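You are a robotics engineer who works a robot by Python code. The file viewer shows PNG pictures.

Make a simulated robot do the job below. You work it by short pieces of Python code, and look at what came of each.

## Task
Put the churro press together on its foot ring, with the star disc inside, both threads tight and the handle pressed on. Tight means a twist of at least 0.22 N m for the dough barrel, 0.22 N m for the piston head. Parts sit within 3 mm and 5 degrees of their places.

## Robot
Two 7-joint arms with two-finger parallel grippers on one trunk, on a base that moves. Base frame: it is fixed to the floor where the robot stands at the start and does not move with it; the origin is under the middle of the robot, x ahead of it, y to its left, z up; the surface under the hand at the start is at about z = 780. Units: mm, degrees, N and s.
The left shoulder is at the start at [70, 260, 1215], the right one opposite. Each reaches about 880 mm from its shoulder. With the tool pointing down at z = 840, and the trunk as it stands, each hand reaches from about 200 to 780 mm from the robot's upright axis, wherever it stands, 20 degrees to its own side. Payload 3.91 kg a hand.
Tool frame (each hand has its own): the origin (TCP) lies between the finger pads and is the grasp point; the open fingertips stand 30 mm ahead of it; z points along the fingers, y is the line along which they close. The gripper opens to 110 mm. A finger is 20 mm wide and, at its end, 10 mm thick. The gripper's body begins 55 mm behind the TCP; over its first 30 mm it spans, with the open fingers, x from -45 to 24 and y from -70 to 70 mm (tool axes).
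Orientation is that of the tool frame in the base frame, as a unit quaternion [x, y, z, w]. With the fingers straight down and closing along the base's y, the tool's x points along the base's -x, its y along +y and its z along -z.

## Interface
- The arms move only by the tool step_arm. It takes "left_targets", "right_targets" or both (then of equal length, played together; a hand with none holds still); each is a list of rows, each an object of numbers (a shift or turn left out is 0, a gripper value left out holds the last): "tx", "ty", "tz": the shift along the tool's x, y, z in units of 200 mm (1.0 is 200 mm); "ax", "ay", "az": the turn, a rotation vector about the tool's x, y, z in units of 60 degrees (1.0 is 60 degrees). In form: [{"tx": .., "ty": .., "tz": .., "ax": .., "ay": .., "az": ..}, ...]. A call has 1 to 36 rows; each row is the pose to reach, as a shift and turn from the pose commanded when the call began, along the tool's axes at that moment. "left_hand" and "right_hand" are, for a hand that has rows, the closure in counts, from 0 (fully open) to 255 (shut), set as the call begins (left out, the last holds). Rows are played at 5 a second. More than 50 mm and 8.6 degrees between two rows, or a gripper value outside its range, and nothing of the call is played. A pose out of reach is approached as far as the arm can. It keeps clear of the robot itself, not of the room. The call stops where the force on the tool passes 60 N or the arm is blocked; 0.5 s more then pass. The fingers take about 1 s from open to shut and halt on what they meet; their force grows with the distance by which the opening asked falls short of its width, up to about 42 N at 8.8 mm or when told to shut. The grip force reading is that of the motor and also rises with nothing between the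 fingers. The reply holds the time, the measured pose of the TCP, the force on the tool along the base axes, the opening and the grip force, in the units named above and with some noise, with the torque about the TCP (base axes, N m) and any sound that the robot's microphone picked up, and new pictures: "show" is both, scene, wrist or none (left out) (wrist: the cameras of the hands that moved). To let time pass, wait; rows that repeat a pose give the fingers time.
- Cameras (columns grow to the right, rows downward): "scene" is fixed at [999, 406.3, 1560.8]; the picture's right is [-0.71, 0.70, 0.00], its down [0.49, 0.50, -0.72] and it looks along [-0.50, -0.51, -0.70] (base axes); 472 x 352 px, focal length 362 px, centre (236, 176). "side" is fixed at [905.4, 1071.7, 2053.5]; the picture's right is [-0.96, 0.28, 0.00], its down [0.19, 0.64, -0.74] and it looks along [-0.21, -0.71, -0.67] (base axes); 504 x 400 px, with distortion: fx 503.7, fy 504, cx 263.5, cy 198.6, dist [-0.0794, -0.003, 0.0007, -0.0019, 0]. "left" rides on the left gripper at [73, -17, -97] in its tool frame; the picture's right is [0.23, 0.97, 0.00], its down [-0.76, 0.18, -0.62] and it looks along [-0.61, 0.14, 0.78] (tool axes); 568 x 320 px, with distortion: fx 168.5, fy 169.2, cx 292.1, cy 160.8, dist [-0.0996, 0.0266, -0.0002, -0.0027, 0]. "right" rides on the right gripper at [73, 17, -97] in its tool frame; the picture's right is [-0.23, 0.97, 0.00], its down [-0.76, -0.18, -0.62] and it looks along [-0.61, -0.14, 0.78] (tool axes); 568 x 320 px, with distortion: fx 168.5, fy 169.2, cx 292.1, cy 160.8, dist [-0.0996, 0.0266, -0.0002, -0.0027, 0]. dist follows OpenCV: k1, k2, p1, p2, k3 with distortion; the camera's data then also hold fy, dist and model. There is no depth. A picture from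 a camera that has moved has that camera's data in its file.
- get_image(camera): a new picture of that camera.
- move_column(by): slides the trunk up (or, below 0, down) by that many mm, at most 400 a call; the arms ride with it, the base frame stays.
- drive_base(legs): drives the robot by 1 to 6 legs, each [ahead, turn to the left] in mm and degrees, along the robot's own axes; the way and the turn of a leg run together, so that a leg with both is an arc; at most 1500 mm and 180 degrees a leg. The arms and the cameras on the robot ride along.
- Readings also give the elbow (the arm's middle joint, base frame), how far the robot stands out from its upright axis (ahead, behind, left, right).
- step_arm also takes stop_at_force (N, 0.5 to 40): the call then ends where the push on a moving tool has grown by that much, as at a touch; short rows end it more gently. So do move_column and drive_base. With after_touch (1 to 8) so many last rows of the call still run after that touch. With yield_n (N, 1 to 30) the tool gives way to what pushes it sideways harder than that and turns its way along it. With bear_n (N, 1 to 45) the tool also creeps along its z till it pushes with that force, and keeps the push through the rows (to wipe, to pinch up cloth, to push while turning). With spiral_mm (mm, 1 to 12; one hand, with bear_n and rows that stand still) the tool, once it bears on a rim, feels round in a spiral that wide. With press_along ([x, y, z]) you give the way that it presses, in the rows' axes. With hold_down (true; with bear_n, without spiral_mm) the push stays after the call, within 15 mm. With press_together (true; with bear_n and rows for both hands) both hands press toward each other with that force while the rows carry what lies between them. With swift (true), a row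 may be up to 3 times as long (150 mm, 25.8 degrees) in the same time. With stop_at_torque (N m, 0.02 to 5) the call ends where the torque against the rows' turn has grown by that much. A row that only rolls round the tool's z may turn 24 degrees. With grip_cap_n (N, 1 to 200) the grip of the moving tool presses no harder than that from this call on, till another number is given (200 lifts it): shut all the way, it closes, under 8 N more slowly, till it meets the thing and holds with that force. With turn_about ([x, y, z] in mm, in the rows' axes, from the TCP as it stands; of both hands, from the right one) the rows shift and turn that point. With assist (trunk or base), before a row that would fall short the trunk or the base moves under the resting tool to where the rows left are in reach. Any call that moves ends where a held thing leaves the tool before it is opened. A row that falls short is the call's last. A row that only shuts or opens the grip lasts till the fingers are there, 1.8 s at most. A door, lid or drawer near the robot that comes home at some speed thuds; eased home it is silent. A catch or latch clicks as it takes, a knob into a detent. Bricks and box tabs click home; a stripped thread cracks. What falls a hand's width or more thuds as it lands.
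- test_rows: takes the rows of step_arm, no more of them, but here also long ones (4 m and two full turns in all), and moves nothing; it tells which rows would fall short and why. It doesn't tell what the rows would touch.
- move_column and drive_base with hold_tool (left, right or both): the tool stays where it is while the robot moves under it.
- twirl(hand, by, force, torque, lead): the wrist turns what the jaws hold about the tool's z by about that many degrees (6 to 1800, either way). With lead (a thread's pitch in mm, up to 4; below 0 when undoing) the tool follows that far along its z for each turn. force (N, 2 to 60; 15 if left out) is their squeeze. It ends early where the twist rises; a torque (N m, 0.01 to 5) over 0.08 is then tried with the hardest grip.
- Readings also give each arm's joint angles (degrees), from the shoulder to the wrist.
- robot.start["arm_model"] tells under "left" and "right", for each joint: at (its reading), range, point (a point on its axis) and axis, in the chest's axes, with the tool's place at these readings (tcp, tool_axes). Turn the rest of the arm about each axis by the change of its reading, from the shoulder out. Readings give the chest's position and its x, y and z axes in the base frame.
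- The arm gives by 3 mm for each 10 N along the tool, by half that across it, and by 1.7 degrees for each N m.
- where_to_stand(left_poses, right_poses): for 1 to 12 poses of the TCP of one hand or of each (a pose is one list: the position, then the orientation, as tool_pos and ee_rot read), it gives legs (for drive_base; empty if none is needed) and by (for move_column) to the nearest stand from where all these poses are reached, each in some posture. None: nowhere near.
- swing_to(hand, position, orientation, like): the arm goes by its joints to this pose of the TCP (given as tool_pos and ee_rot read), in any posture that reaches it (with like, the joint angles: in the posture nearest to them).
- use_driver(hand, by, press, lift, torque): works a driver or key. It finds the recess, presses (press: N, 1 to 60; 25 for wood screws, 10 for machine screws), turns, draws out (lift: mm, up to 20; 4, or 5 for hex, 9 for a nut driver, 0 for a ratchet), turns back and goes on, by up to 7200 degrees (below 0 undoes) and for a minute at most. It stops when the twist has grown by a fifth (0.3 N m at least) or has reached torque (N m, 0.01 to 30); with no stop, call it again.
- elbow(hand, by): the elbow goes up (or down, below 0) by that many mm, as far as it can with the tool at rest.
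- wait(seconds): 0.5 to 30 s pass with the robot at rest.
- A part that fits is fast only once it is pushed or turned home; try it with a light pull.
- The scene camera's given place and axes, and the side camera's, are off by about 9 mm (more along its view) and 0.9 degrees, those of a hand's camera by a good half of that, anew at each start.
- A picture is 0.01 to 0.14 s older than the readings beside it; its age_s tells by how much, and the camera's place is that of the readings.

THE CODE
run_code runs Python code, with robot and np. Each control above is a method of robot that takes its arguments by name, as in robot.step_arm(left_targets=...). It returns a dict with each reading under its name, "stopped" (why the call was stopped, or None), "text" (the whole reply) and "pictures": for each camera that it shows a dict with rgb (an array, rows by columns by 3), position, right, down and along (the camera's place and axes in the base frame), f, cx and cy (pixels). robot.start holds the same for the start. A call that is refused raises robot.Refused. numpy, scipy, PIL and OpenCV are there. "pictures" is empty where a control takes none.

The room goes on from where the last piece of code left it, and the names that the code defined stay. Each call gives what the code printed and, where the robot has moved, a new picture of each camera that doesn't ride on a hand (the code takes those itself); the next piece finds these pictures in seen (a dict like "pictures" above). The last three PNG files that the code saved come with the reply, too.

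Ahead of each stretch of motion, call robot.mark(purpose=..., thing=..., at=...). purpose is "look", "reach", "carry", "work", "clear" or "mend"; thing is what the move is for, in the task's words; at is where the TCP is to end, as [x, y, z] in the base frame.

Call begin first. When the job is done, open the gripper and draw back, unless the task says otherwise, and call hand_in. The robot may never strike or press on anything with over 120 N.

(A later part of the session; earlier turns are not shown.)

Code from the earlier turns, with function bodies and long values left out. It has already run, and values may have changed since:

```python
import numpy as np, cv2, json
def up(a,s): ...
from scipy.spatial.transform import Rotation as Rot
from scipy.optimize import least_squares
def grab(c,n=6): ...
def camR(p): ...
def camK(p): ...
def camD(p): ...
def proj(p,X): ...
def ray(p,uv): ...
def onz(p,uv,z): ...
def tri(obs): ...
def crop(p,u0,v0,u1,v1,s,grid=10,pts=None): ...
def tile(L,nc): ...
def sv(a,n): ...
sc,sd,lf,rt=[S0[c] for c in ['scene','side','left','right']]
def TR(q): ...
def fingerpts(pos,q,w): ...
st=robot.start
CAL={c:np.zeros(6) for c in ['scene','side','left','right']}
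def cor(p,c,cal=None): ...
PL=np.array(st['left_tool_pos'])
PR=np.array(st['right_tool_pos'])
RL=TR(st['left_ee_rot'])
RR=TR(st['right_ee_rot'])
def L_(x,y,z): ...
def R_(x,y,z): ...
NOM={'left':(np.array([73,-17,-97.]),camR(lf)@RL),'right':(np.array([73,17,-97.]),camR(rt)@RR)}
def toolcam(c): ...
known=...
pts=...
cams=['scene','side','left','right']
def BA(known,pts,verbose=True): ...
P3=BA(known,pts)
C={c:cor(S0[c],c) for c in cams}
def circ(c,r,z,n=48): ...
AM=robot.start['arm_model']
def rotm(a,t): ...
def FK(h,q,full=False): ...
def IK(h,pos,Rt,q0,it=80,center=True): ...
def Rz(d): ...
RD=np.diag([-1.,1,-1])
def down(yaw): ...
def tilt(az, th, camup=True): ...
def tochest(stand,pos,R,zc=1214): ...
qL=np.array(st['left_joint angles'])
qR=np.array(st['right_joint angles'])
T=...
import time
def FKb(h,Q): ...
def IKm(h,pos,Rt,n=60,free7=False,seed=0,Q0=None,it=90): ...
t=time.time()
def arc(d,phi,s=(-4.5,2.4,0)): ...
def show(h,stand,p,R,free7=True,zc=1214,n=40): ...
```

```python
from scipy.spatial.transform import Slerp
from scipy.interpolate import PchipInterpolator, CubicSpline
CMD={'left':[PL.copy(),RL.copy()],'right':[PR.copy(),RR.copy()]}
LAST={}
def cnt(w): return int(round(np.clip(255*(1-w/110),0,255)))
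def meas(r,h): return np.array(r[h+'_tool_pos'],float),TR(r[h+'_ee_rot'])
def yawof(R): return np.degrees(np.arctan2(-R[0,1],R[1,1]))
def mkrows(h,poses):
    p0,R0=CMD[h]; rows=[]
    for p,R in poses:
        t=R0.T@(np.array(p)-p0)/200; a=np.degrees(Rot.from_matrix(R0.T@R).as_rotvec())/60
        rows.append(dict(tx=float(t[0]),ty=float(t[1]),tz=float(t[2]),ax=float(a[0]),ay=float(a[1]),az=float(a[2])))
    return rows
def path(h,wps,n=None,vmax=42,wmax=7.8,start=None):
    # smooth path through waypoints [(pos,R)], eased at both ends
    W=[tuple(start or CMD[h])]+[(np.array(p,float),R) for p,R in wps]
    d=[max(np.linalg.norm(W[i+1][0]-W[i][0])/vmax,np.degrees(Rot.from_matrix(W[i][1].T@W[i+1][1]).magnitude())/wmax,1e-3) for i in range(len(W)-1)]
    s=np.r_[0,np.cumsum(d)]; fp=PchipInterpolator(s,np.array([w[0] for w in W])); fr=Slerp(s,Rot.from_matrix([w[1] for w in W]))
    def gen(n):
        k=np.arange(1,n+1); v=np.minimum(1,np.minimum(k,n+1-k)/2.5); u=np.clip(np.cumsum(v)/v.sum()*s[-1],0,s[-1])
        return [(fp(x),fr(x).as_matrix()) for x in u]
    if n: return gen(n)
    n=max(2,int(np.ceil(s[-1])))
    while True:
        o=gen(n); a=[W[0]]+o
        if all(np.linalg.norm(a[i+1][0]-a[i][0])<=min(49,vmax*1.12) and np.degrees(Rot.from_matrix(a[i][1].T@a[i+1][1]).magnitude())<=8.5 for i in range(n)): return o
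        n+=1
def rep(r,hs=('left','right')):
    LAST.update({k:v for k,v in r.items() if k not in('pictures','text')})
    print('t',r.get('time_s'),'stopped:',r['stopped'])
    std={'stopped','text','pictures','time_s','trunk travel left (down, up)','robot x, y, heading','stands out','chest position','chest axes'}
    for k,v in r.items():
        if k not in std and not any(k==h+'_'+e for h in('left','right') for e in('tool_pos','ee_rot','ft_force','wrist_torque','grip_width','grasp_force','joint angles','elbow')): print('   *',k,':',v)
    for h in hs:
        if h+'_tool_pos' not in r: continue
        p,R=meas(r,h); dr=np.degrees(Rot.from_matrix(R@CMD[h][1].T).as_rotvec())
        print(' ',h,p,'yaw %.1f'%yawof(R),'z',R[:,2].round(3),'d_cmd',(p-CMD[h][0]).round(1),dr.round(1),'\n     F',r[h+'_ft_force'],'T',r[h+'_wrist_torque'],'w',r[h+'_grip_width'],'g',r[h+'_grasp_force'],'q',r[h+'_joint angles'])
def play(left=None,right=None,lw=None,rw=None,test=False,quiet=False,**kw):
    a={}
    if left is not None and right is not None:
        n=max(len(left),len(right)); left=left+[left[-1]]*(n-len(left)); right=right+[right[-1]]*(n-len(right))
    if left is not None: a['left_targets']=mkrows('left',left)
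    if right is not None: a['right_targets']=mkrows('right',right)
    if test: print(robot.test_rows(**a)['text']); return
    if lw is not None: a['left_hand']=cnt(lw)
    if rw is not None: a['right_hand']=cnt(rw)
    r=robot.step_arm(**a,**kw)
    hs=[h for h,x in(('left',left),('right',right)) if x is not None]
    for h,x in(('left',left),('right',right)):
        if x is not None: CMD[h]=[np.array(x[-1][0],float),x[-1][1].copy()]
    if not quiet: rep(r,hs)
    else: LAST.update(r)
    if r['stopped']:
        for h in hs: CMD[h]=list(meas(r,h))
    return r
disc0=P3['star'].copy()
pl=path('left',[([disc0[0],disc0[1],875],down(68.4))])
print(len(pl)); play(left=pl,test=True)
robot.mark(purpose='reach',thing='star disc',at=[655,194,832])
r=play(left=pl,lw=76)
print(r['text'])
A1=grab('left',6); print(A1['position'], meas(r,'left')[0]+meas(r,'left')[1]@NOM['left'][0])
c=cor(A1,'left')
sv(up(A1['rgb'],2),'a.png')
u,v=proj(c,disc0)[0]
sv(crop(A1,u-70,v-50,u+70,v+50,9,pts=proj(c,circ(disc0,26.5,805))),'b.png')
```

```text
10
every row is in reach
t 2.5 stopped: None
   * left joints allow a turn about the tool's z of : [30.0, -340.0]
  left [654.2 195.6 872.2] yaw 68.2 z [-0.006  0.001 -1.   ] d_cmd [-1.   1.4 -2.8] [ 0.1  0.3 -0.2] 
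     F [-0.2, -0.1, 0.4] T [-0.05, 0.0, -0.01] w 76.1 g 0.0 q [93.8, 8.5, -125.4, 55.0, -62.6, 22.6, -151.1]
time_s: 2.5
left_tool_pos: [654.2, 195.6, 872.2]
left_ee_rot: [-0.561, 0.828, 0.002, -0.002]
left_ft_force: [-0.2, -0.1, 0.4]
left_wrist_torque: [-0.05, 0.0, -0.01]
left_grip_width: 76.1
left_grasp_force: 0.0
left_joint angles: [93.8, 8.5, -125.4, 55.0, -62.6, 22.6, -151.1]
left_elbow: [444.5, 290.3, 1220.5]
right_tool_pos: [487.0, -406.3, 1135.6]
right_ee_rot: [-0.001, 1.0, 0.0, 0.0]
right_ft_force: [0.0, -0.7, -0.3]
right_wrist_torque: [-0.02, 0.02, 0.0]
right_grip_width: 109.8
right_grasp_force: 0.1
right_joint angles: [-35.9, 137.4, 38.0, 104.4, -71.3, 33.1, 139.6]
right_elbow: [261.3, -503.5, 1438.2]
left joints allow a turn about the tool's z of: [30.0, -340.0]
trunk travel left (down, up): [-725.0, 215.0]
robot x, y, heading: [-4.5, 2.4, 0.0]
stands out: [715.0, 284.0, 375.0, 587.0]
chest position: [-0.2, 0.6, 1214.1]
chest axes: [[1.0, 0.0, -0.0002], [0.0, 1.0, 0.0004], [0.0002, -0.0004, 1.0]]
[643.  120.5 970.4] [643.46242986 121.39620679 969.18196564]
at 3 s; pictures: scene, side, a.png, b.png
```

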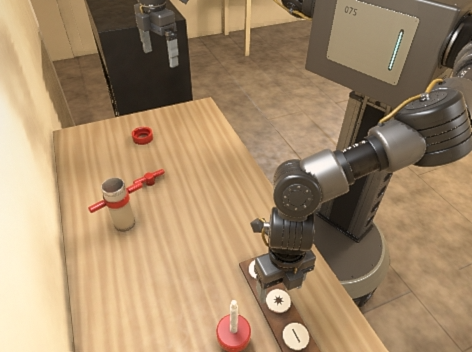

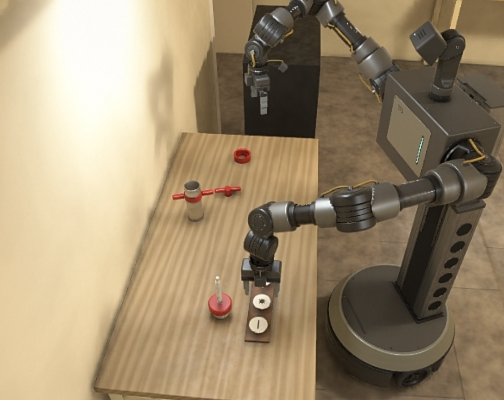

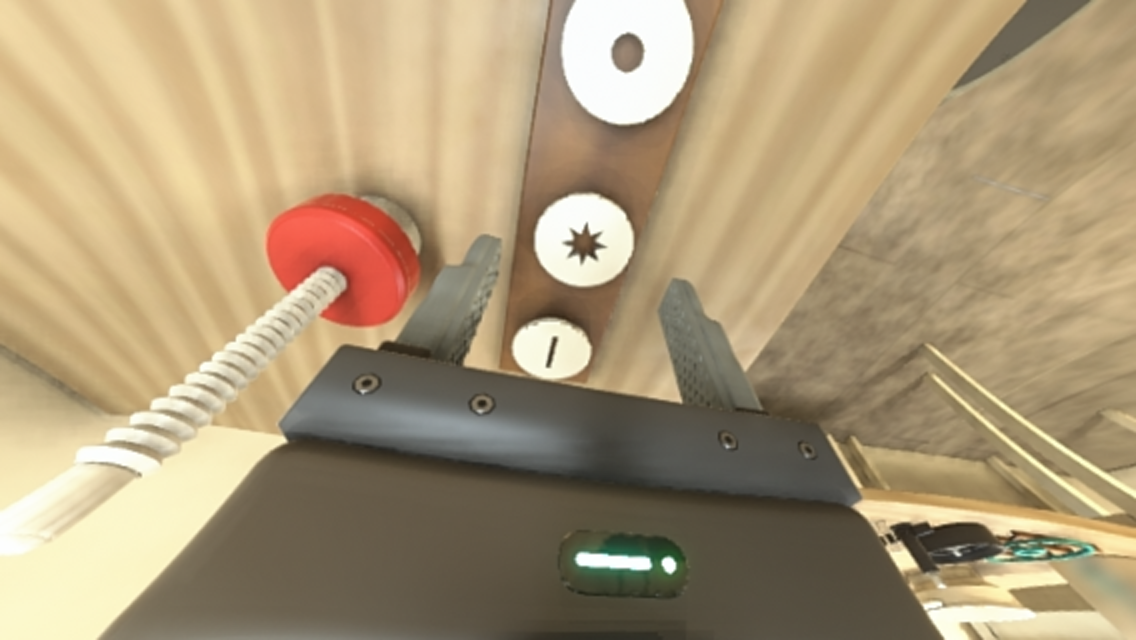

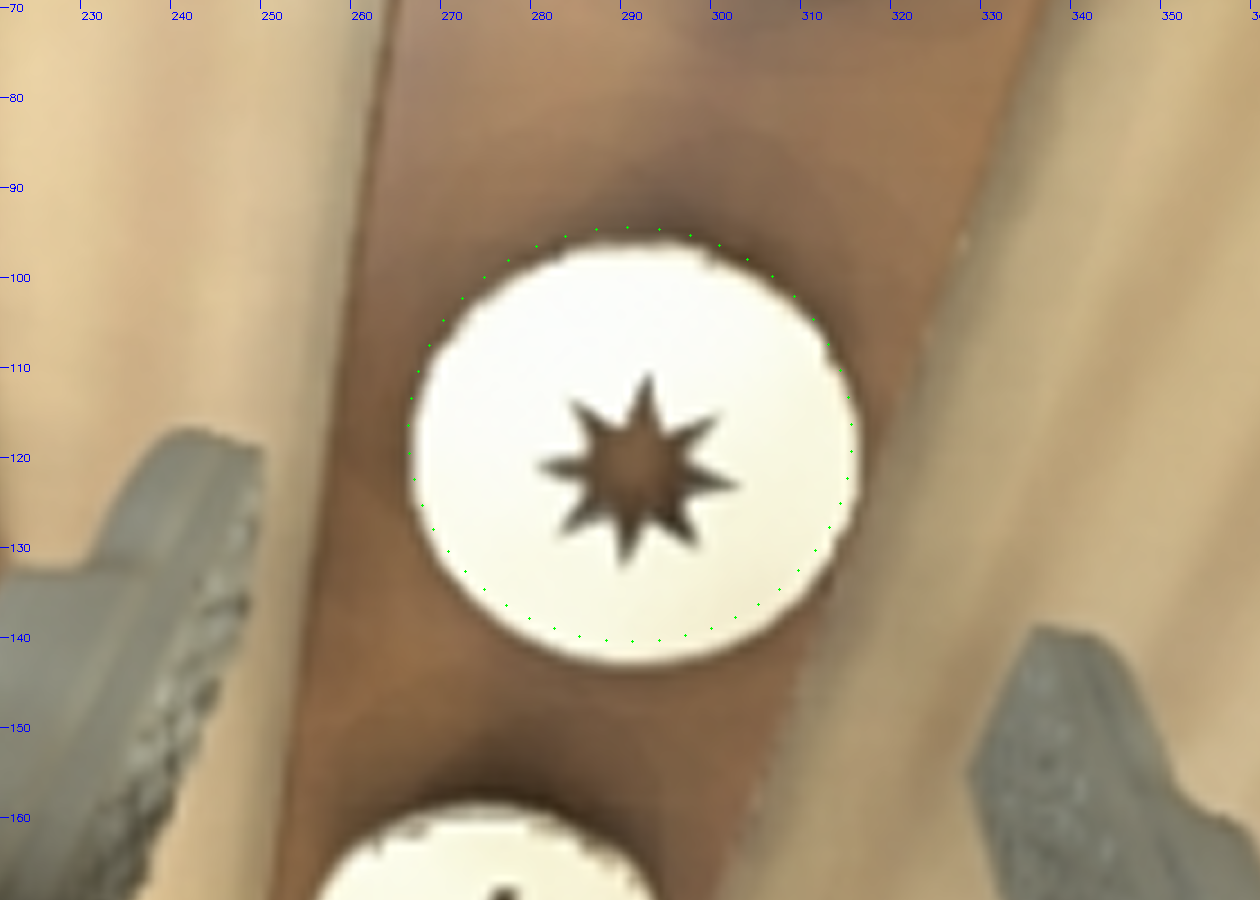

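```python
A1=grab('left',12); A1s=grab('scene',8); A1d=grab('side',8); A1r=grab('right',3)
print(A1['position'],A1r['position'])
def tcpcam(p,c):
    R=camR(p).T@NOM[c][1]; return p['position']-R@NOM[c][0],R
print(tcpcam(A1,'left'),tcpcam(A1r,'right'))
def toolpts(w):
    L=[]
    for s in(-1,1):
        for x in(-10,10):
            for z in np.arange(-30,31,5): L.append([x,s*w/2,z])
    return np.array(L,float)
tl=cor(toolcam('left'),'left')
sv(tile([crop(A1,0,130,190,300,5),crop(A1,120,85,230,175,8)],2),'a.png')
sv(tile([crop(A1,190,105,270,195,9,pts=proj(tl,toolpts(76.1))),crop(A1,315,125,395,215,9,pts=proj(tl,toolpts(76.1)))],2),'b.png')
sv(tile([crop(A1,265,0,365,75,8),crop(A1,245,150,310,200,12),crop(A1s,240,245,310,320,8),crop(A1d,235,255,295,320,9)],2),'c.png')
```

```text
[643.  120.5 970.4] [ 411.1 -390.3 1234.6]
(array([653.92537293, 194.78817935, 873.50365004]), array([[-3.71253017e-01, -9.28522984e-01, -4.03305732e-03],
       [-9.28531673e-01,  3.71247797e-01,  2.00159487e-03],
       [-3.61263196e-04,  4.48791960e-03, -9.99989864e-01]])) (array([ 484.13827041, -407.12015247, 1137.59745608]), array([[-9.99997878e-01, -2.05998462e-03,  3.51093535e-05],
       [-2.05997387e-03,  9.99997832e-01,  3.03428694e-04],
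       [-3.57343358e-05,  3.03355725e-04, -9.99999953e-01]]))
at 3 s; pictures: a.png, b.png, c.png
```

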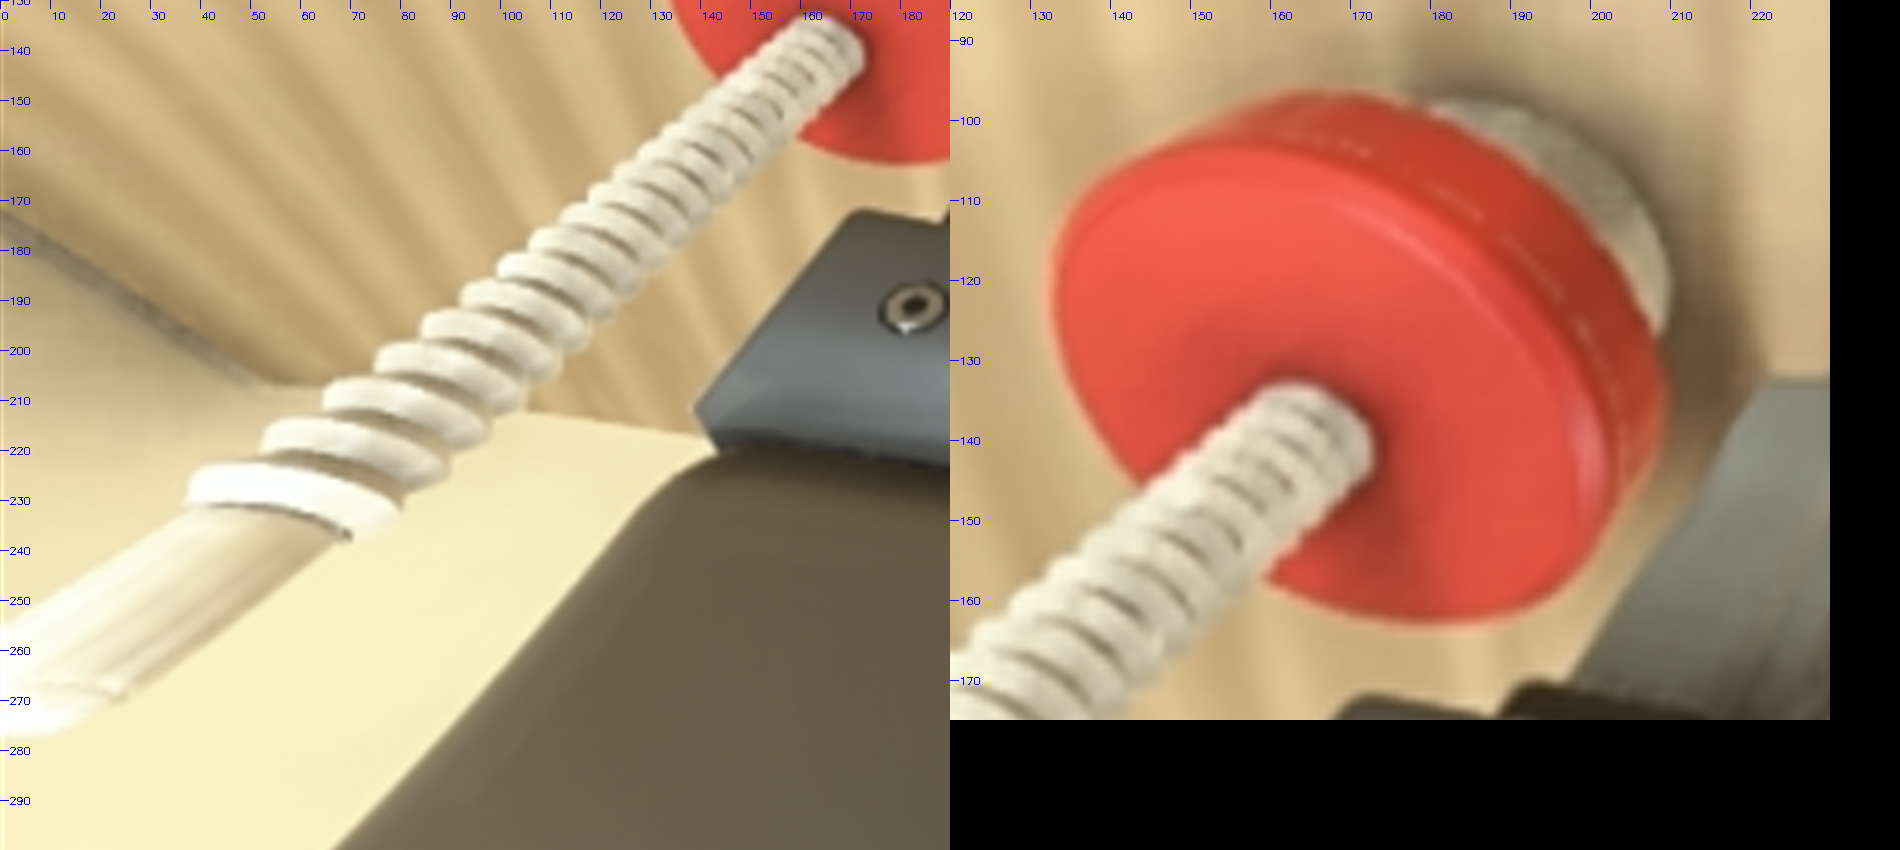

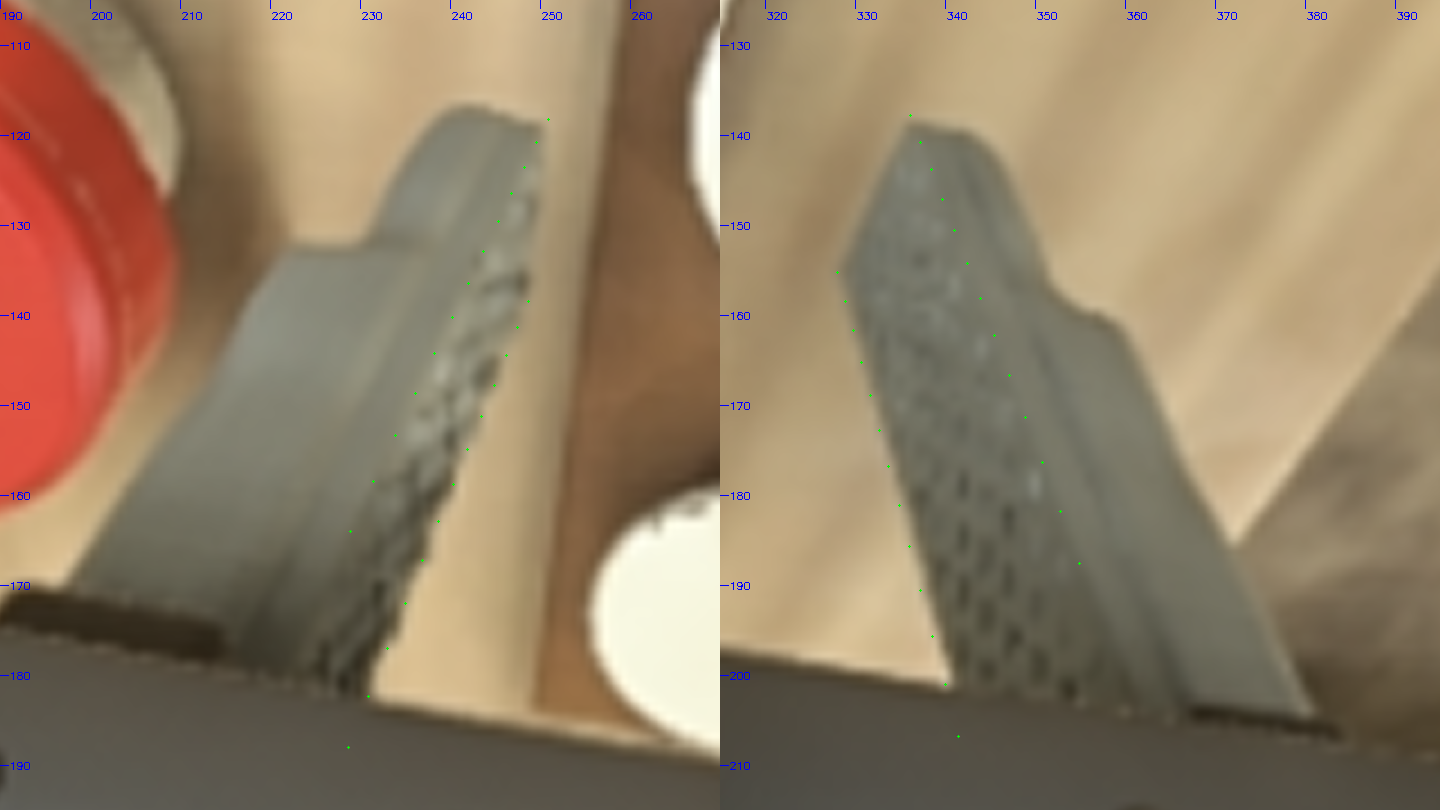

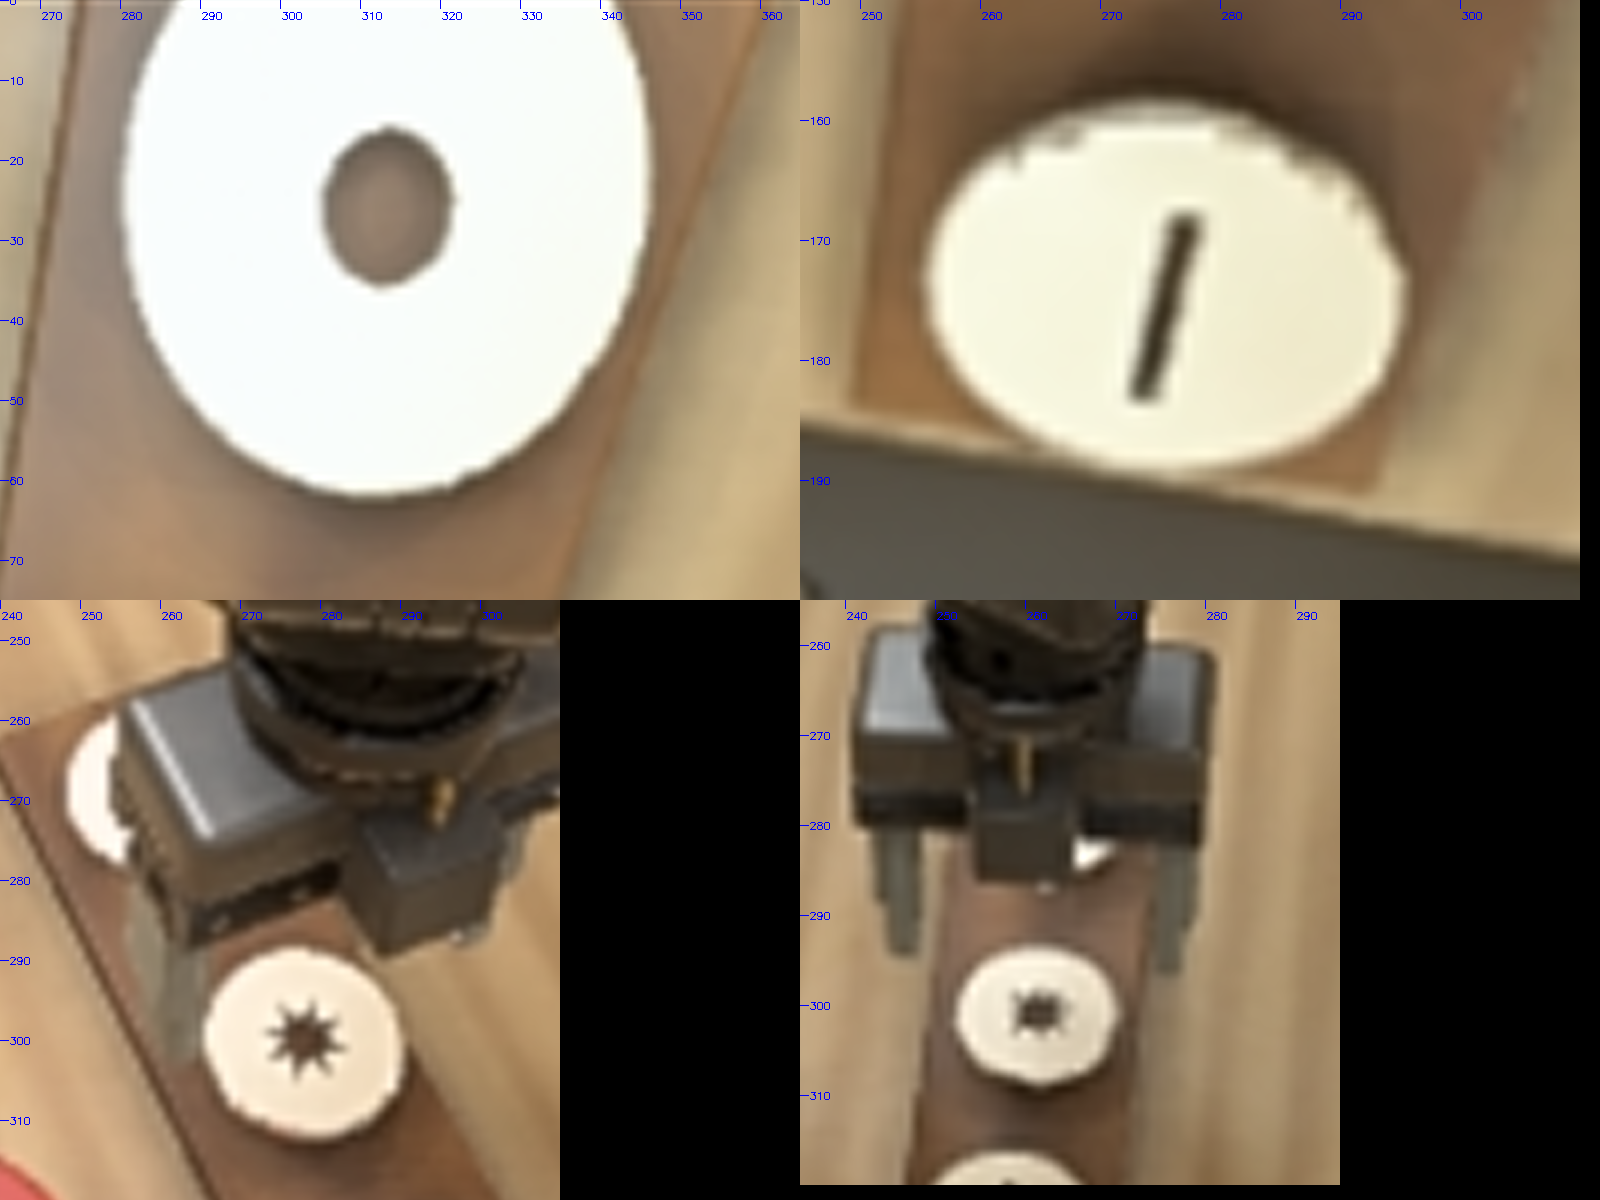

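```python
def edges(img,uv,nrm,w=2.5,pol=0,chan=None):
    # strongest sub-pixel edge along the normals
    t=np.arange(-w-1,w+1.01,0.25); tg=np.c_[-nrm[:,1],nrm[:,0]]; prof=0
    for o in(-.7,0,.7):
        P=uv[:,None]+t[None,:,None]*nrm[:,None]+o*tg[:,None]
        prof=prof+cv2.remap(img.astype(np.float32),P[...,0].astype(np.float32),P[...,1].astype(np.float32),cv2.INTER_CUBIC,borderMode=cv2.BORDER_REPLICATE)/3
    d=prof[:,4:]-prof[:,:-4]; tt=t[2:-2]
    if d.ndim==3: g=np.linalg.norm(d,axis=2) if chan is None else d@np.array(chan,float)
    else: g=d
    g=np.abs(g) if pol==0 else g*pol
    k=np.clip(g.argmax(1),1,g.shape[1]-2); i=np.arange(len(k)); out=[]
    for a in i:
        lo=hi=k[a]; m=g[a,k[a]]
        while lo>0 and g[a,lo-1]>0.5*m: lo-=1
        while hi<g.shape[1]-1 and g[a,hi+1]>0.5*m: hi+=1
        ww=np.maximum(g[a,lo:hi+1]-0.5*m,1e-6); out.append((ww*tt[lo:hi+1]).sum()/ww.sum())
    return uv+np.array(out)[:,None]*nrm,g[i,k]
def arcpts(c,r,z,a): a=np.radians(a); return np.c_[c[0]+r*np.cos(a),c[1]+r*np.sin(a),np.full(len(a),z)]
def arcedge(cam,img,c,r,z,a,**kw):
    uv=proj(cam,arcpts(c,r,z,a)); t=proj(cam,arcpts(c,r,z,a+1))-proj(cam,arcpts(c,r,z,a-1)); t/=np.linalg.norm(t,axis=1,keepdims=True)
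    n=np.c_[-t[:,1],t[:,0]]; o=proj(cam,arcpts(c,r+1,z,a))-uv; n*=np.sign((n*o).sum(1))[:,None]
    return edges(img,uv,n,**kw)
def arcres(cam,uv,c,r,z):
    # residual in pixels of edge points to a level circle
    X=onz(cam,uv,z); a=np.degrees(np.arctan2(X[:,1]-c[1],X[:,0]-c[0]))
    m=proj(cam,arcpts(c,r,z,a)); t=proj(cam,arcpts(c,r,z,a+1))-m; t/=np.linalg.norm(t,axis=1,keepdims=True)
    return (uv-m)[:,0]*t[:,1]-(uv-m)[:,1]*t[:,0]
def lineedge(cam,img,A,B,n=10,**kw):
    X=np.array(A,float)+np.linspace(0,1,n)[:,None]*(np.array(B,float)-A); uv=proj(cam,X); t=proj(cam,X+(np.array(B,float)-A)*0.01)-uv; t/=np.linalg.norm(t,axis=1,keepdims=True)
    return edges(img,uv,np.c_[-t[:,1],t[:,0]],**kw)
def lineres(cam,uv,A,B):
    n=np.cross(np.array(A,float)-cam['position'],np.array(B,float)-cam['position']); n/=np.linalg.norm(n); return ray(cam,uv)@n*cam['f']
FE={'left':[],'right':[]}
def addfinger(h,p,w,zmin=-18,which=(0,1,2,3)):
    t=cor(toolcam(h),h); k=0
    for s in(-1,1):
        for A,B in(([-10,s*w/2,26],[-10,s*w/2,zmin]),([-7,s*w/2,30],[7,s*w/2,30])):
            if k in which:
                uv,g=lineedge(t,p['f32'],A,B,n=8 if A[2]<30 else 5,w=2); FE[h].append((uv,A,B)); print(h,w,k,lineres(t,uv,A,B).round(1))
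            k+=1
addfinger('left',lf,109.9);addfinger('left',A1,76.1);addfinger('right',rt,109.8)
known+=[('left',toolcam('left'),X,uv,.6) for X,uv in(([10,-38,30],(250.3,119.0)),([-10,-38,30],(248.3,137.8)),([10,38,30],(335.8,138.5)),([-10,38,30],(328.2,155.2)))]
pts['star'].append(('left',A1,(291.7,121.4),.3));pts['round'].append(('left',A1,(313.4,25.7),.5));pts['slit'].append(('left',A1,(275.3,175.6),.3))
pts['bc3']=[('side',sd,(244.3,339.3)),('left',A1,(249.2,183.8))];pts['bc4']=[('side',sd,(269,341)),('left',A1,(293.2,191))]
pts['rod'].append(('left',A1,(2,271),1.5))
def BA(known,pts,verbose=True,extra=None,x1=None):
    names=list(pts); n1=0 if x1 is None else len(x1)
    x0=np.r_[np.concatenate([CAL[c] for c in cams]),np.concatenate([tri([(cor(o[1],o[0]),o[2]) for o in pts[n]])[0] for n in names]),[] if x1 is None else x1]
    def res(x,show=False):
        cal={c:x[6*i:6*i+6] for i,c in enumerate(cams)}; r=[]; cache={}
        def G(p,c):
            if id(p) not in cache: cache[id(p)]=cor(p,c,cal[c])
            return cache[id(p)]
        for c in cams:
            s=np.array([5,5,8,.6,.6,.6]) if c in('scene','side') else np.array([3,3,4,.5,.5,.5])
            r+=list(cal[c]/s)
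        for c,p,X,uv,s in known:
            e=proj(G(p,c),X)[0]-uv; r+=list(e/s)
        for h in FE:
            t=cor(toolcam(h),h,cal[h]); es=np.concatenate([lineres(t,uv,A,B) for uv,A,B in FE[h]]); r+=list(es/0.7)
            if show: print(h,'finger edges',[round(float(lineres(t,uv,A,B).mean()),2) for uv,A,B in FE[h]])
        for i,n in enumerate(names):
            X=x[24+3*i:27+3*i]; es=[]
            for o in pts[n]:
                e=proj(G(o[1],o[0]),X)[0]-o[2]; r+=list(e/(o[3] if len(o)>3 else 0.5)); es.append(e.round(1).tolist())
            if show: print(n,X.round(1),es)
        if extra: r+=list(extra(x[len(x)-n1:],G,show))
        return np.array(r)
    s=least_squares(res,x0,loss='soft_l1',f_scale=1.5)
    if verbose: res(s.x,True)
    for i,c in enumerate(cams): CAL[c]=s.x[6*i:6*i+6]; print(c,CAL[c].round(2))
    o={n:s.x[24+3*i:27+3*i] for i,n in enumerate(names)}; o['x1']=s.x[len(s.x)-n1:]; return o
P3=BA(known,pts)
p,R=tcpcam(A1,'left'); print('disc in tool',R.T@(P3['star']-p))
```

```text
left 109.9 0 [0.4 0.5 0.2 0.2 0.4 0.3 0.2 0.1]
left 109.9 1 [-0.3 -0.2 -0.1  0.  -0. ]
left 109.9 2 [-0.2 -0.3  1.6 -0.4  2.1 -0.5 -0.3 -0.5]
left 109.9 3 [-0.1 -0.2 -0.2 -0.2 -0.2]
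left 76.1 0 [ 0.1  0.3  0.2  0.1  0.1  0.4  0.2 -0.4]
left 76.1 1 [-0.2 -0.3  0.  -2.  -0.4]
left 76.1 2 [-0.3 -0.3 -0.4 -0.4 -0.6 -0.8 -0.7 -0.6]
left 76.1 3 [ 0.1 -0.  -0.1 -0.1  0.1]
right 109.8 0 [0.7 0.8 0.7 0.8 1.  0.9 0.8 1. ]
right 109.8 1 [-0.4  0.   0.  -0.  -0. ]
right 109.8 2 [-0.6 -0.8 -0.9 -0.9 -1.1 -1.2 -1.2 -1.4]
right 109.8 3 [0.3 0.2 0.2 0.2 0.1]
left finger edges [0.13, 0.07, 0.26, -0.11, 0.09, -0.45, -0.41, 0.05]
right finger edges [0.28, 0.15, -0.28, -0.07]
round [625.3 114.4 804.6] [[-0.0, 0.2], [0.1, 0.2], [0.3, -0.2], [0.7, -0.1], [-0.2, -0.3]]
star [654.6 196.9 804.2] [[0.0, -0.0], [-0.1, 0.1], [0.1, 0.1], [0.6, 0.2], [-0.0, -0.1]]
slit [687.7 272.8 804.9] [[-0.2, -0.1], [0.0, -0.1], [-0.2, -0.1], [0.6, 0.1], [0.0, 0.0]]
ring [ 524.  -533.9  799.2] [[0.3, 0.0], [-0.0, 0.1], [-0.1, 0.2]]
handle [ 633.2 -333.   809.4] [[-0.2, -0.1], [-0.1, 0.0], [0.1, -0.1], [-0.0, -0.1]]
barrel [ 774.  -247.1  929.3] [[0.0, 0.1], [0.0, -0.1]]
rod [778.6 182.9 946.9] [[0.4, 0.2], [0.3, -0.1], [-0.1, 0.3], [-0.2, -0.3]]
rodbase [780.3 184.2 834.9] [[0.0, -0.1], [-0.1, 0.0], [-0.0, -0.0]]
bc1 [641.8  58.8 784.8] [[-0.3, -0.2], [0.4, 0.2], [-0.1, 0.1], [0.2, 0.1]]
bc2 [575.6  84.4 785.1] [[-0.0, -0.0], [-0.6, 0.1], [0.2, 0.0], [-0.1, -0.3]]
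bh_near [ 704.6 -244.6  885.1] [[-0.1, -0.2], [-0.1, 0.2], [0.0, -0.1]]
bh_far [ 843.6 -251.4  890. ] [[0.0, 0.0], [0.0, -0.0]]
h_near [ 587.1 -325.5  801.5] [[-0.0, 0.1], [-0.4, 0.2], [0.3, 0.1], [-0.2, -0.3]]
h_far [ 679.1 -341.6  800.8] [[0.4, 0.9], [0.3, 0.2], [-0.2, 0.0], [-0.5, 0.5]]
bc3 [736.8 300.6 787.4] [[-0.2, -0.0], [0.1, 0.0]]
bc4 [669.8 326.6 787.3] [[-0.1, 0.0], [0.1, 0.0]]
scene [ 0.89 -0.42  1.83 -0.3  -0.09  0.49]
side [ 0.62 -2.22 -9.43  0.52 -0.05 -0.21]
left [-1.02  1.27 -3.98 -0.59 -0.36  0.84]
right [-3.89  4.34  2.3  -0.51 -0.74 -0.07]
disc in tool [-2.23806978 -0.16440523 69.2607972 ]
at 3 s; pictures: none, as the robot has not moved
```

```python
tgt=CMD['left'][0]+R@np.array([-2.2,-0.2,43.8])
r=play(left=path('left',[(tgt,down(68.4))],vmax=15),lw=66)
A2=grab('left',10); p,R=tcpcam(A2,'left'); print(p,R[:,2],'disc in tool',R.T@(P3['star']-p))
c=cor(A2,'left'); u,v=proj(c,P3['star'])[0]; print(u,v)
tl=cor(toolcam('left'),'left')
sv(crop(A2,u-70,v-50,u+70,v+50,9,pts=np.vstack([proj(c,circ(P3['star'],26.5,P3['star'][2])),proj(c,P3['star']),proj(tl,toolpts(r['left_grip_width']))])),'a.png')
A2s=grab('scene',6);A2d=grab('side',6)
sv(tile([crop(A2s,240,255,310,325,9),crop(A2d,235,265,295,325,10)],2),'b.png')
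```

```text
t 3.7 stopped: None
   * left joints allow a turn about the tool's z of : [30.0, -350.0]
  left [654.6 195.9 829.3] yaw 68.1 z [-0.001 -0.003 -1.   ] d_cmd [-1.4 -0.3 -1.9] [-0.2  0.  -0.3] 
     F [-0.1, 0.1, 0.1] T [-0.02, -0.01, 0.03] w 65.8 g 0.1 q [89.1, 7.1, -127.0, 50.4, -59.0, 22.0, -152.1]
[656.74047521 196.07223372 830.60550165] [ 8.10708654e-04 -4.11280409e-03 -9.99991214e-01] disc in tool [-0.11382289  2.34395384 26.35634817]
294.8257895193885 140.73735206855872
at 4 s; pictures: scene, side, a.png, b.png
```

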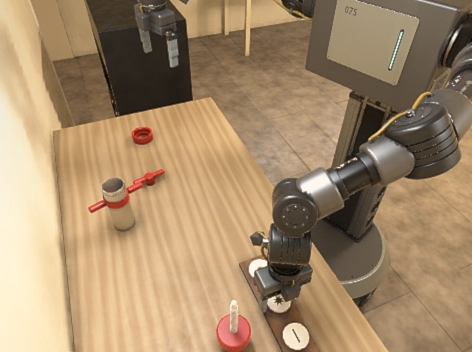

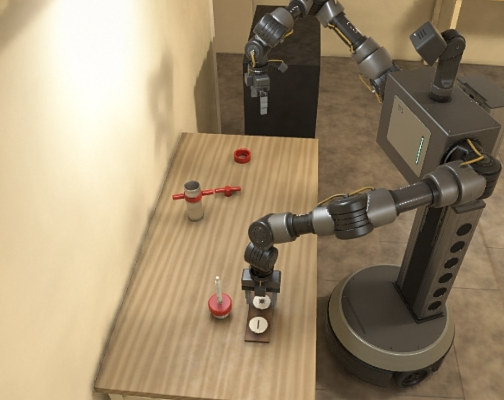

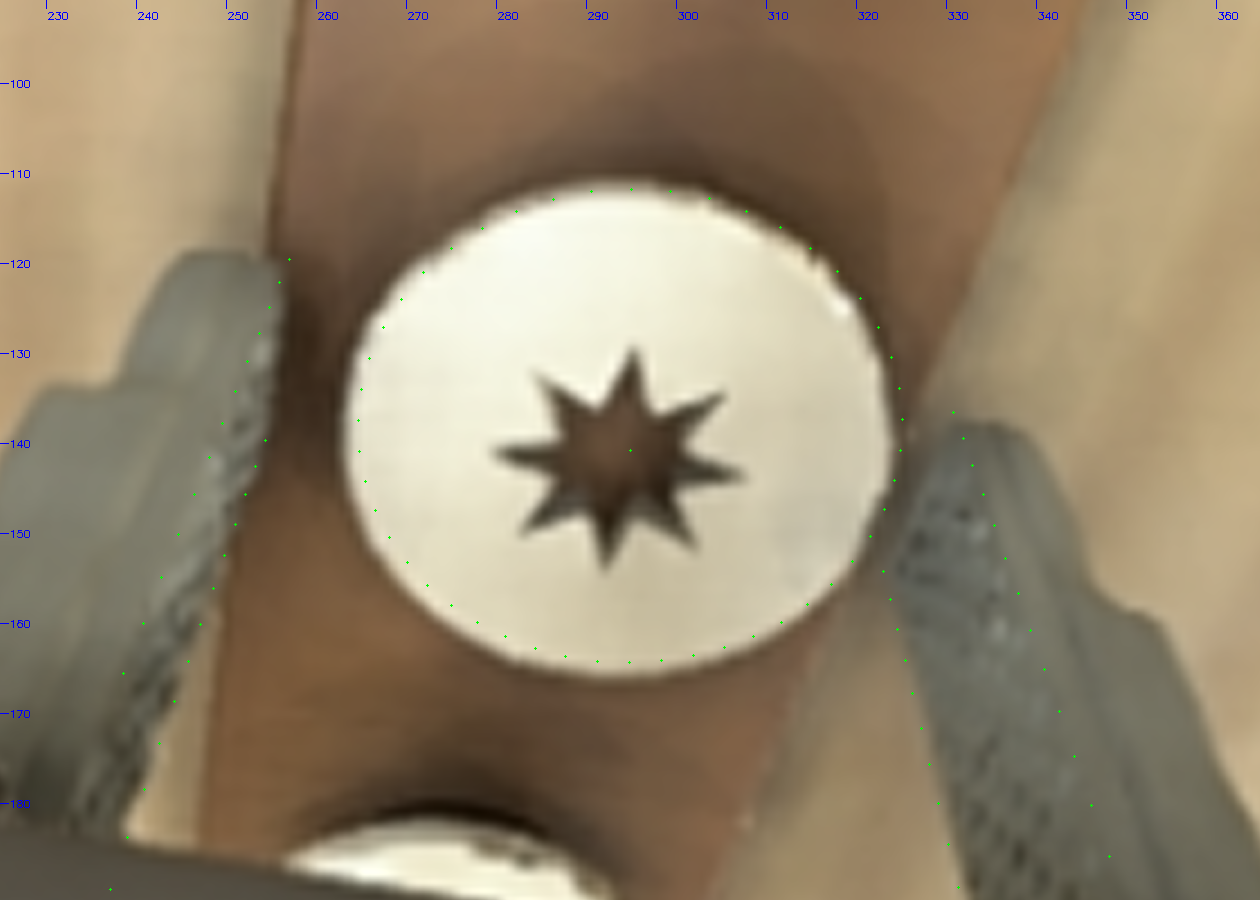

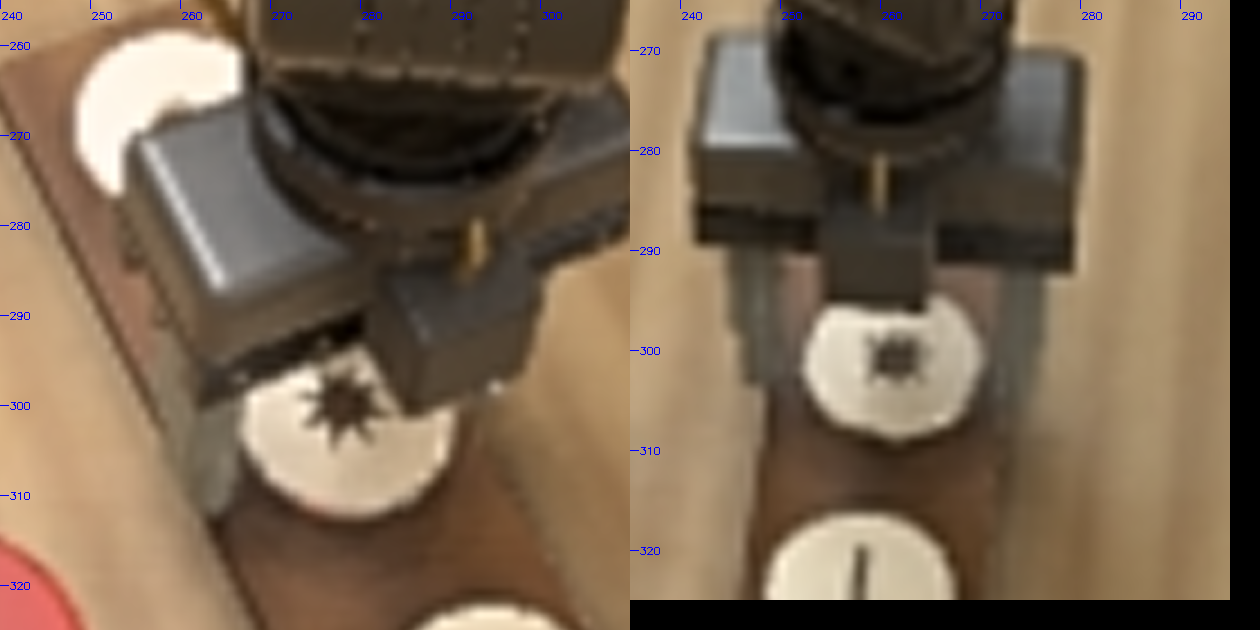

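```python
def toolcamz(h):
    # hand camera in a flipped tool frame (x,-y,-z), so that level-circle helpers apply
    t=cor(toolcam(h),h); F=np.diag([1.,-1,-1]); q=dict(t)
    for k in('position','right','down','along'): q[k]=F@t[k]
    return q
tz=toolcamz('left')
def fitcirc(cam,img,c,r,z,a,free='xyr',it=3,**kw):
    x=dict(x=c[0],y=c[1],r=r,z=z)
    for i in range(it):
        uv,g=arcedge(cam,img,(x['x'],x['y']),x['r'],x['z'],a,**kw)
        def f(v):
            y=dict(x);y.update(dict(zip(free,v))); return arcres(cam,uv,(y['x'],y['y']),y['r'],y['z'])
        s=least_squares(f,[x[k] for k in free],loss='soft_l1',f_scale=0.3); x.update(dict(zip(free,s.x)))
    return {k:round(float(v),2) for k,v in x.items()},round(float(np.std(s.fun)),2),uv
X=onz(tz,[(293.7,141.8)],-26)[0]; print(X)
print(fitcirc(tz,A2['f32'],X,26.5,-26,np.arange(80,281,8.))[:2])
tgt=CMD['left'][0]+R@np.array([X[0],-X[1],0.8])
r=play(left=[(tgt,down(68.4))])
robot.mark(purpose='reach',thing='star disc',at=[round(float(v)) for v in tgt])
r=play(left=[(tgt,down(68.4))],lw=0,grip_cap_n=16)
A3=grab('left',10); tl=cor(toolcam('left'),'left')
sv(crop(A3,225,90,365,190,9,pts=proj(tl,toolpts(r['left_grip_width']))),'a.png')
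```

```text
[ -1.19804779  -1.59916026 -26.        ]
({'x': -1.61, 'y': -1.51, 'r': 26.69, 'z': -26.0}, 0.16)
t 4.4 stopped: None
   * left joints allow a turn about the tool's z of : [30.0, -350.0]
  left [653.8 198.  828.6] yaw 68.1 z [ 0.001 -0.004 -1.   ] d_cmd [-1.2  0.1 -1.8] [-0.3 -0.  -0.3] 
     F [0.5, -0.7, -0.4] T [-0.05, -0.05, -0.01] w 65.8 g 0.1 q [89.2, 7.6, -126.8, 51.1, -58.9, 21.6, -151.9]
t 5.9 stopped: None
   * left_mean force : [-0.09, 0.02, 0.34]
   * right_mean force : [0.04, 0.17, 0.17]
   * left joints allow a turn about the tool's z of : [30.0, -350.0]
  left [654.3 197.1 829.3] yaw 68.5 z [-0.002 -0.004 -1.   ] d_cmd [-0.7 -0.8 -1.1] [-0.2  0.1  0.1] 
     F [-0.2, 0.0, 0.6] T [0.01, 0.0, 0.02] w 52.3 g 15.8 q [89.0, 7.1, -127.1, 50.1, -59.1, 22.2, -152.0]
at 6 s; pictures: scene, side, a.png
```

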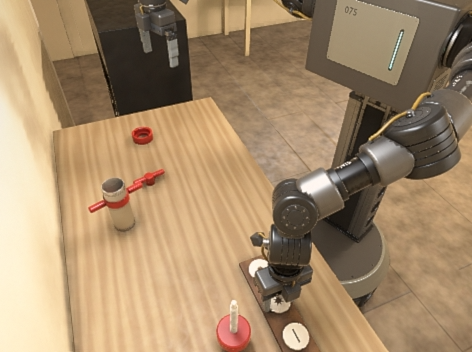

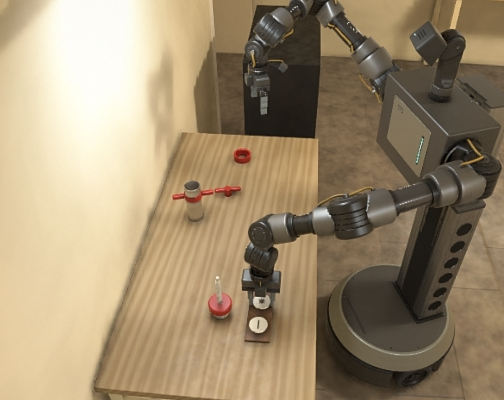

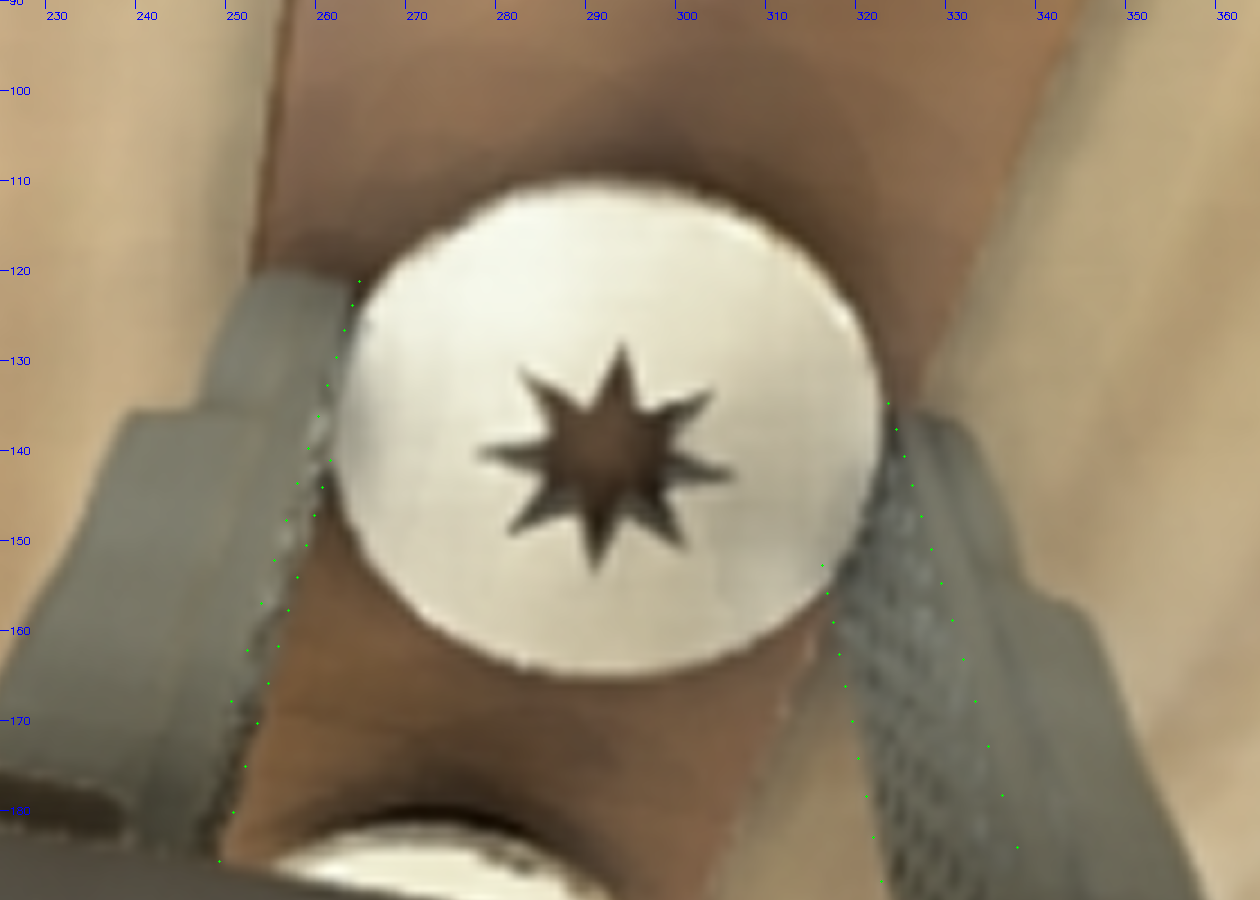

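```python
print(fitcirc(tz,A3['f32'],(-0.5,0),26.5,-26,np.r_[np.arange(120,241,6.)])[:2], onz(tz,[(292.5,140.9)],-26))
p0=CMD['left'][0]
pl=path('left',[(p0+[0,0,35],down(68.4)),(p0+[-40,-50,90],down(68.4)),([514,22,930],down(68.4))])
play(left=pl,test=True)
robot.mark(purpose='carry',thing='star disc',at=[524,-534,832])
r=play(left=pl)
A4=grab('left',6)
sv(up(A4['rgb'],2),'a.png')
print(fitcirc(tz,A4['f32'],(-0.5,0),26.5,-26,np.r_[np.arange(120,241,6.)])[:2])
```

```text
({'x': -1.17, 'y': -0.41, 'r': 26.78, 'z': -26.0}, 0.1) [[ -0.56687398  -0.35198719 -26.        ]]
every row is in reach
t 8.2 stopped: None
   * left joints allow a turn about the tool's z of : [70.0, -290.0]
  left [511.3  21.6 930.4] yaw 68.6 z [-0.003 -0.002 -1.   ] d_cmd [-2.7 -0.4  0.4] [-0.1  0.2  0.2] 
     F [0.6, -0.2, -0.3] T [-0.01, -0.02, 0.01] w 52.3 g 15.9 q [100.1, 1.0, -111.1, 88.9, -69.2, 10.6, -113.4]
({'x': -1.34, 'y': -0.51, 'r': 26.63, 'z': -26.0}, 0.28)
at 8 s; pictures: scene, side, a.png
```

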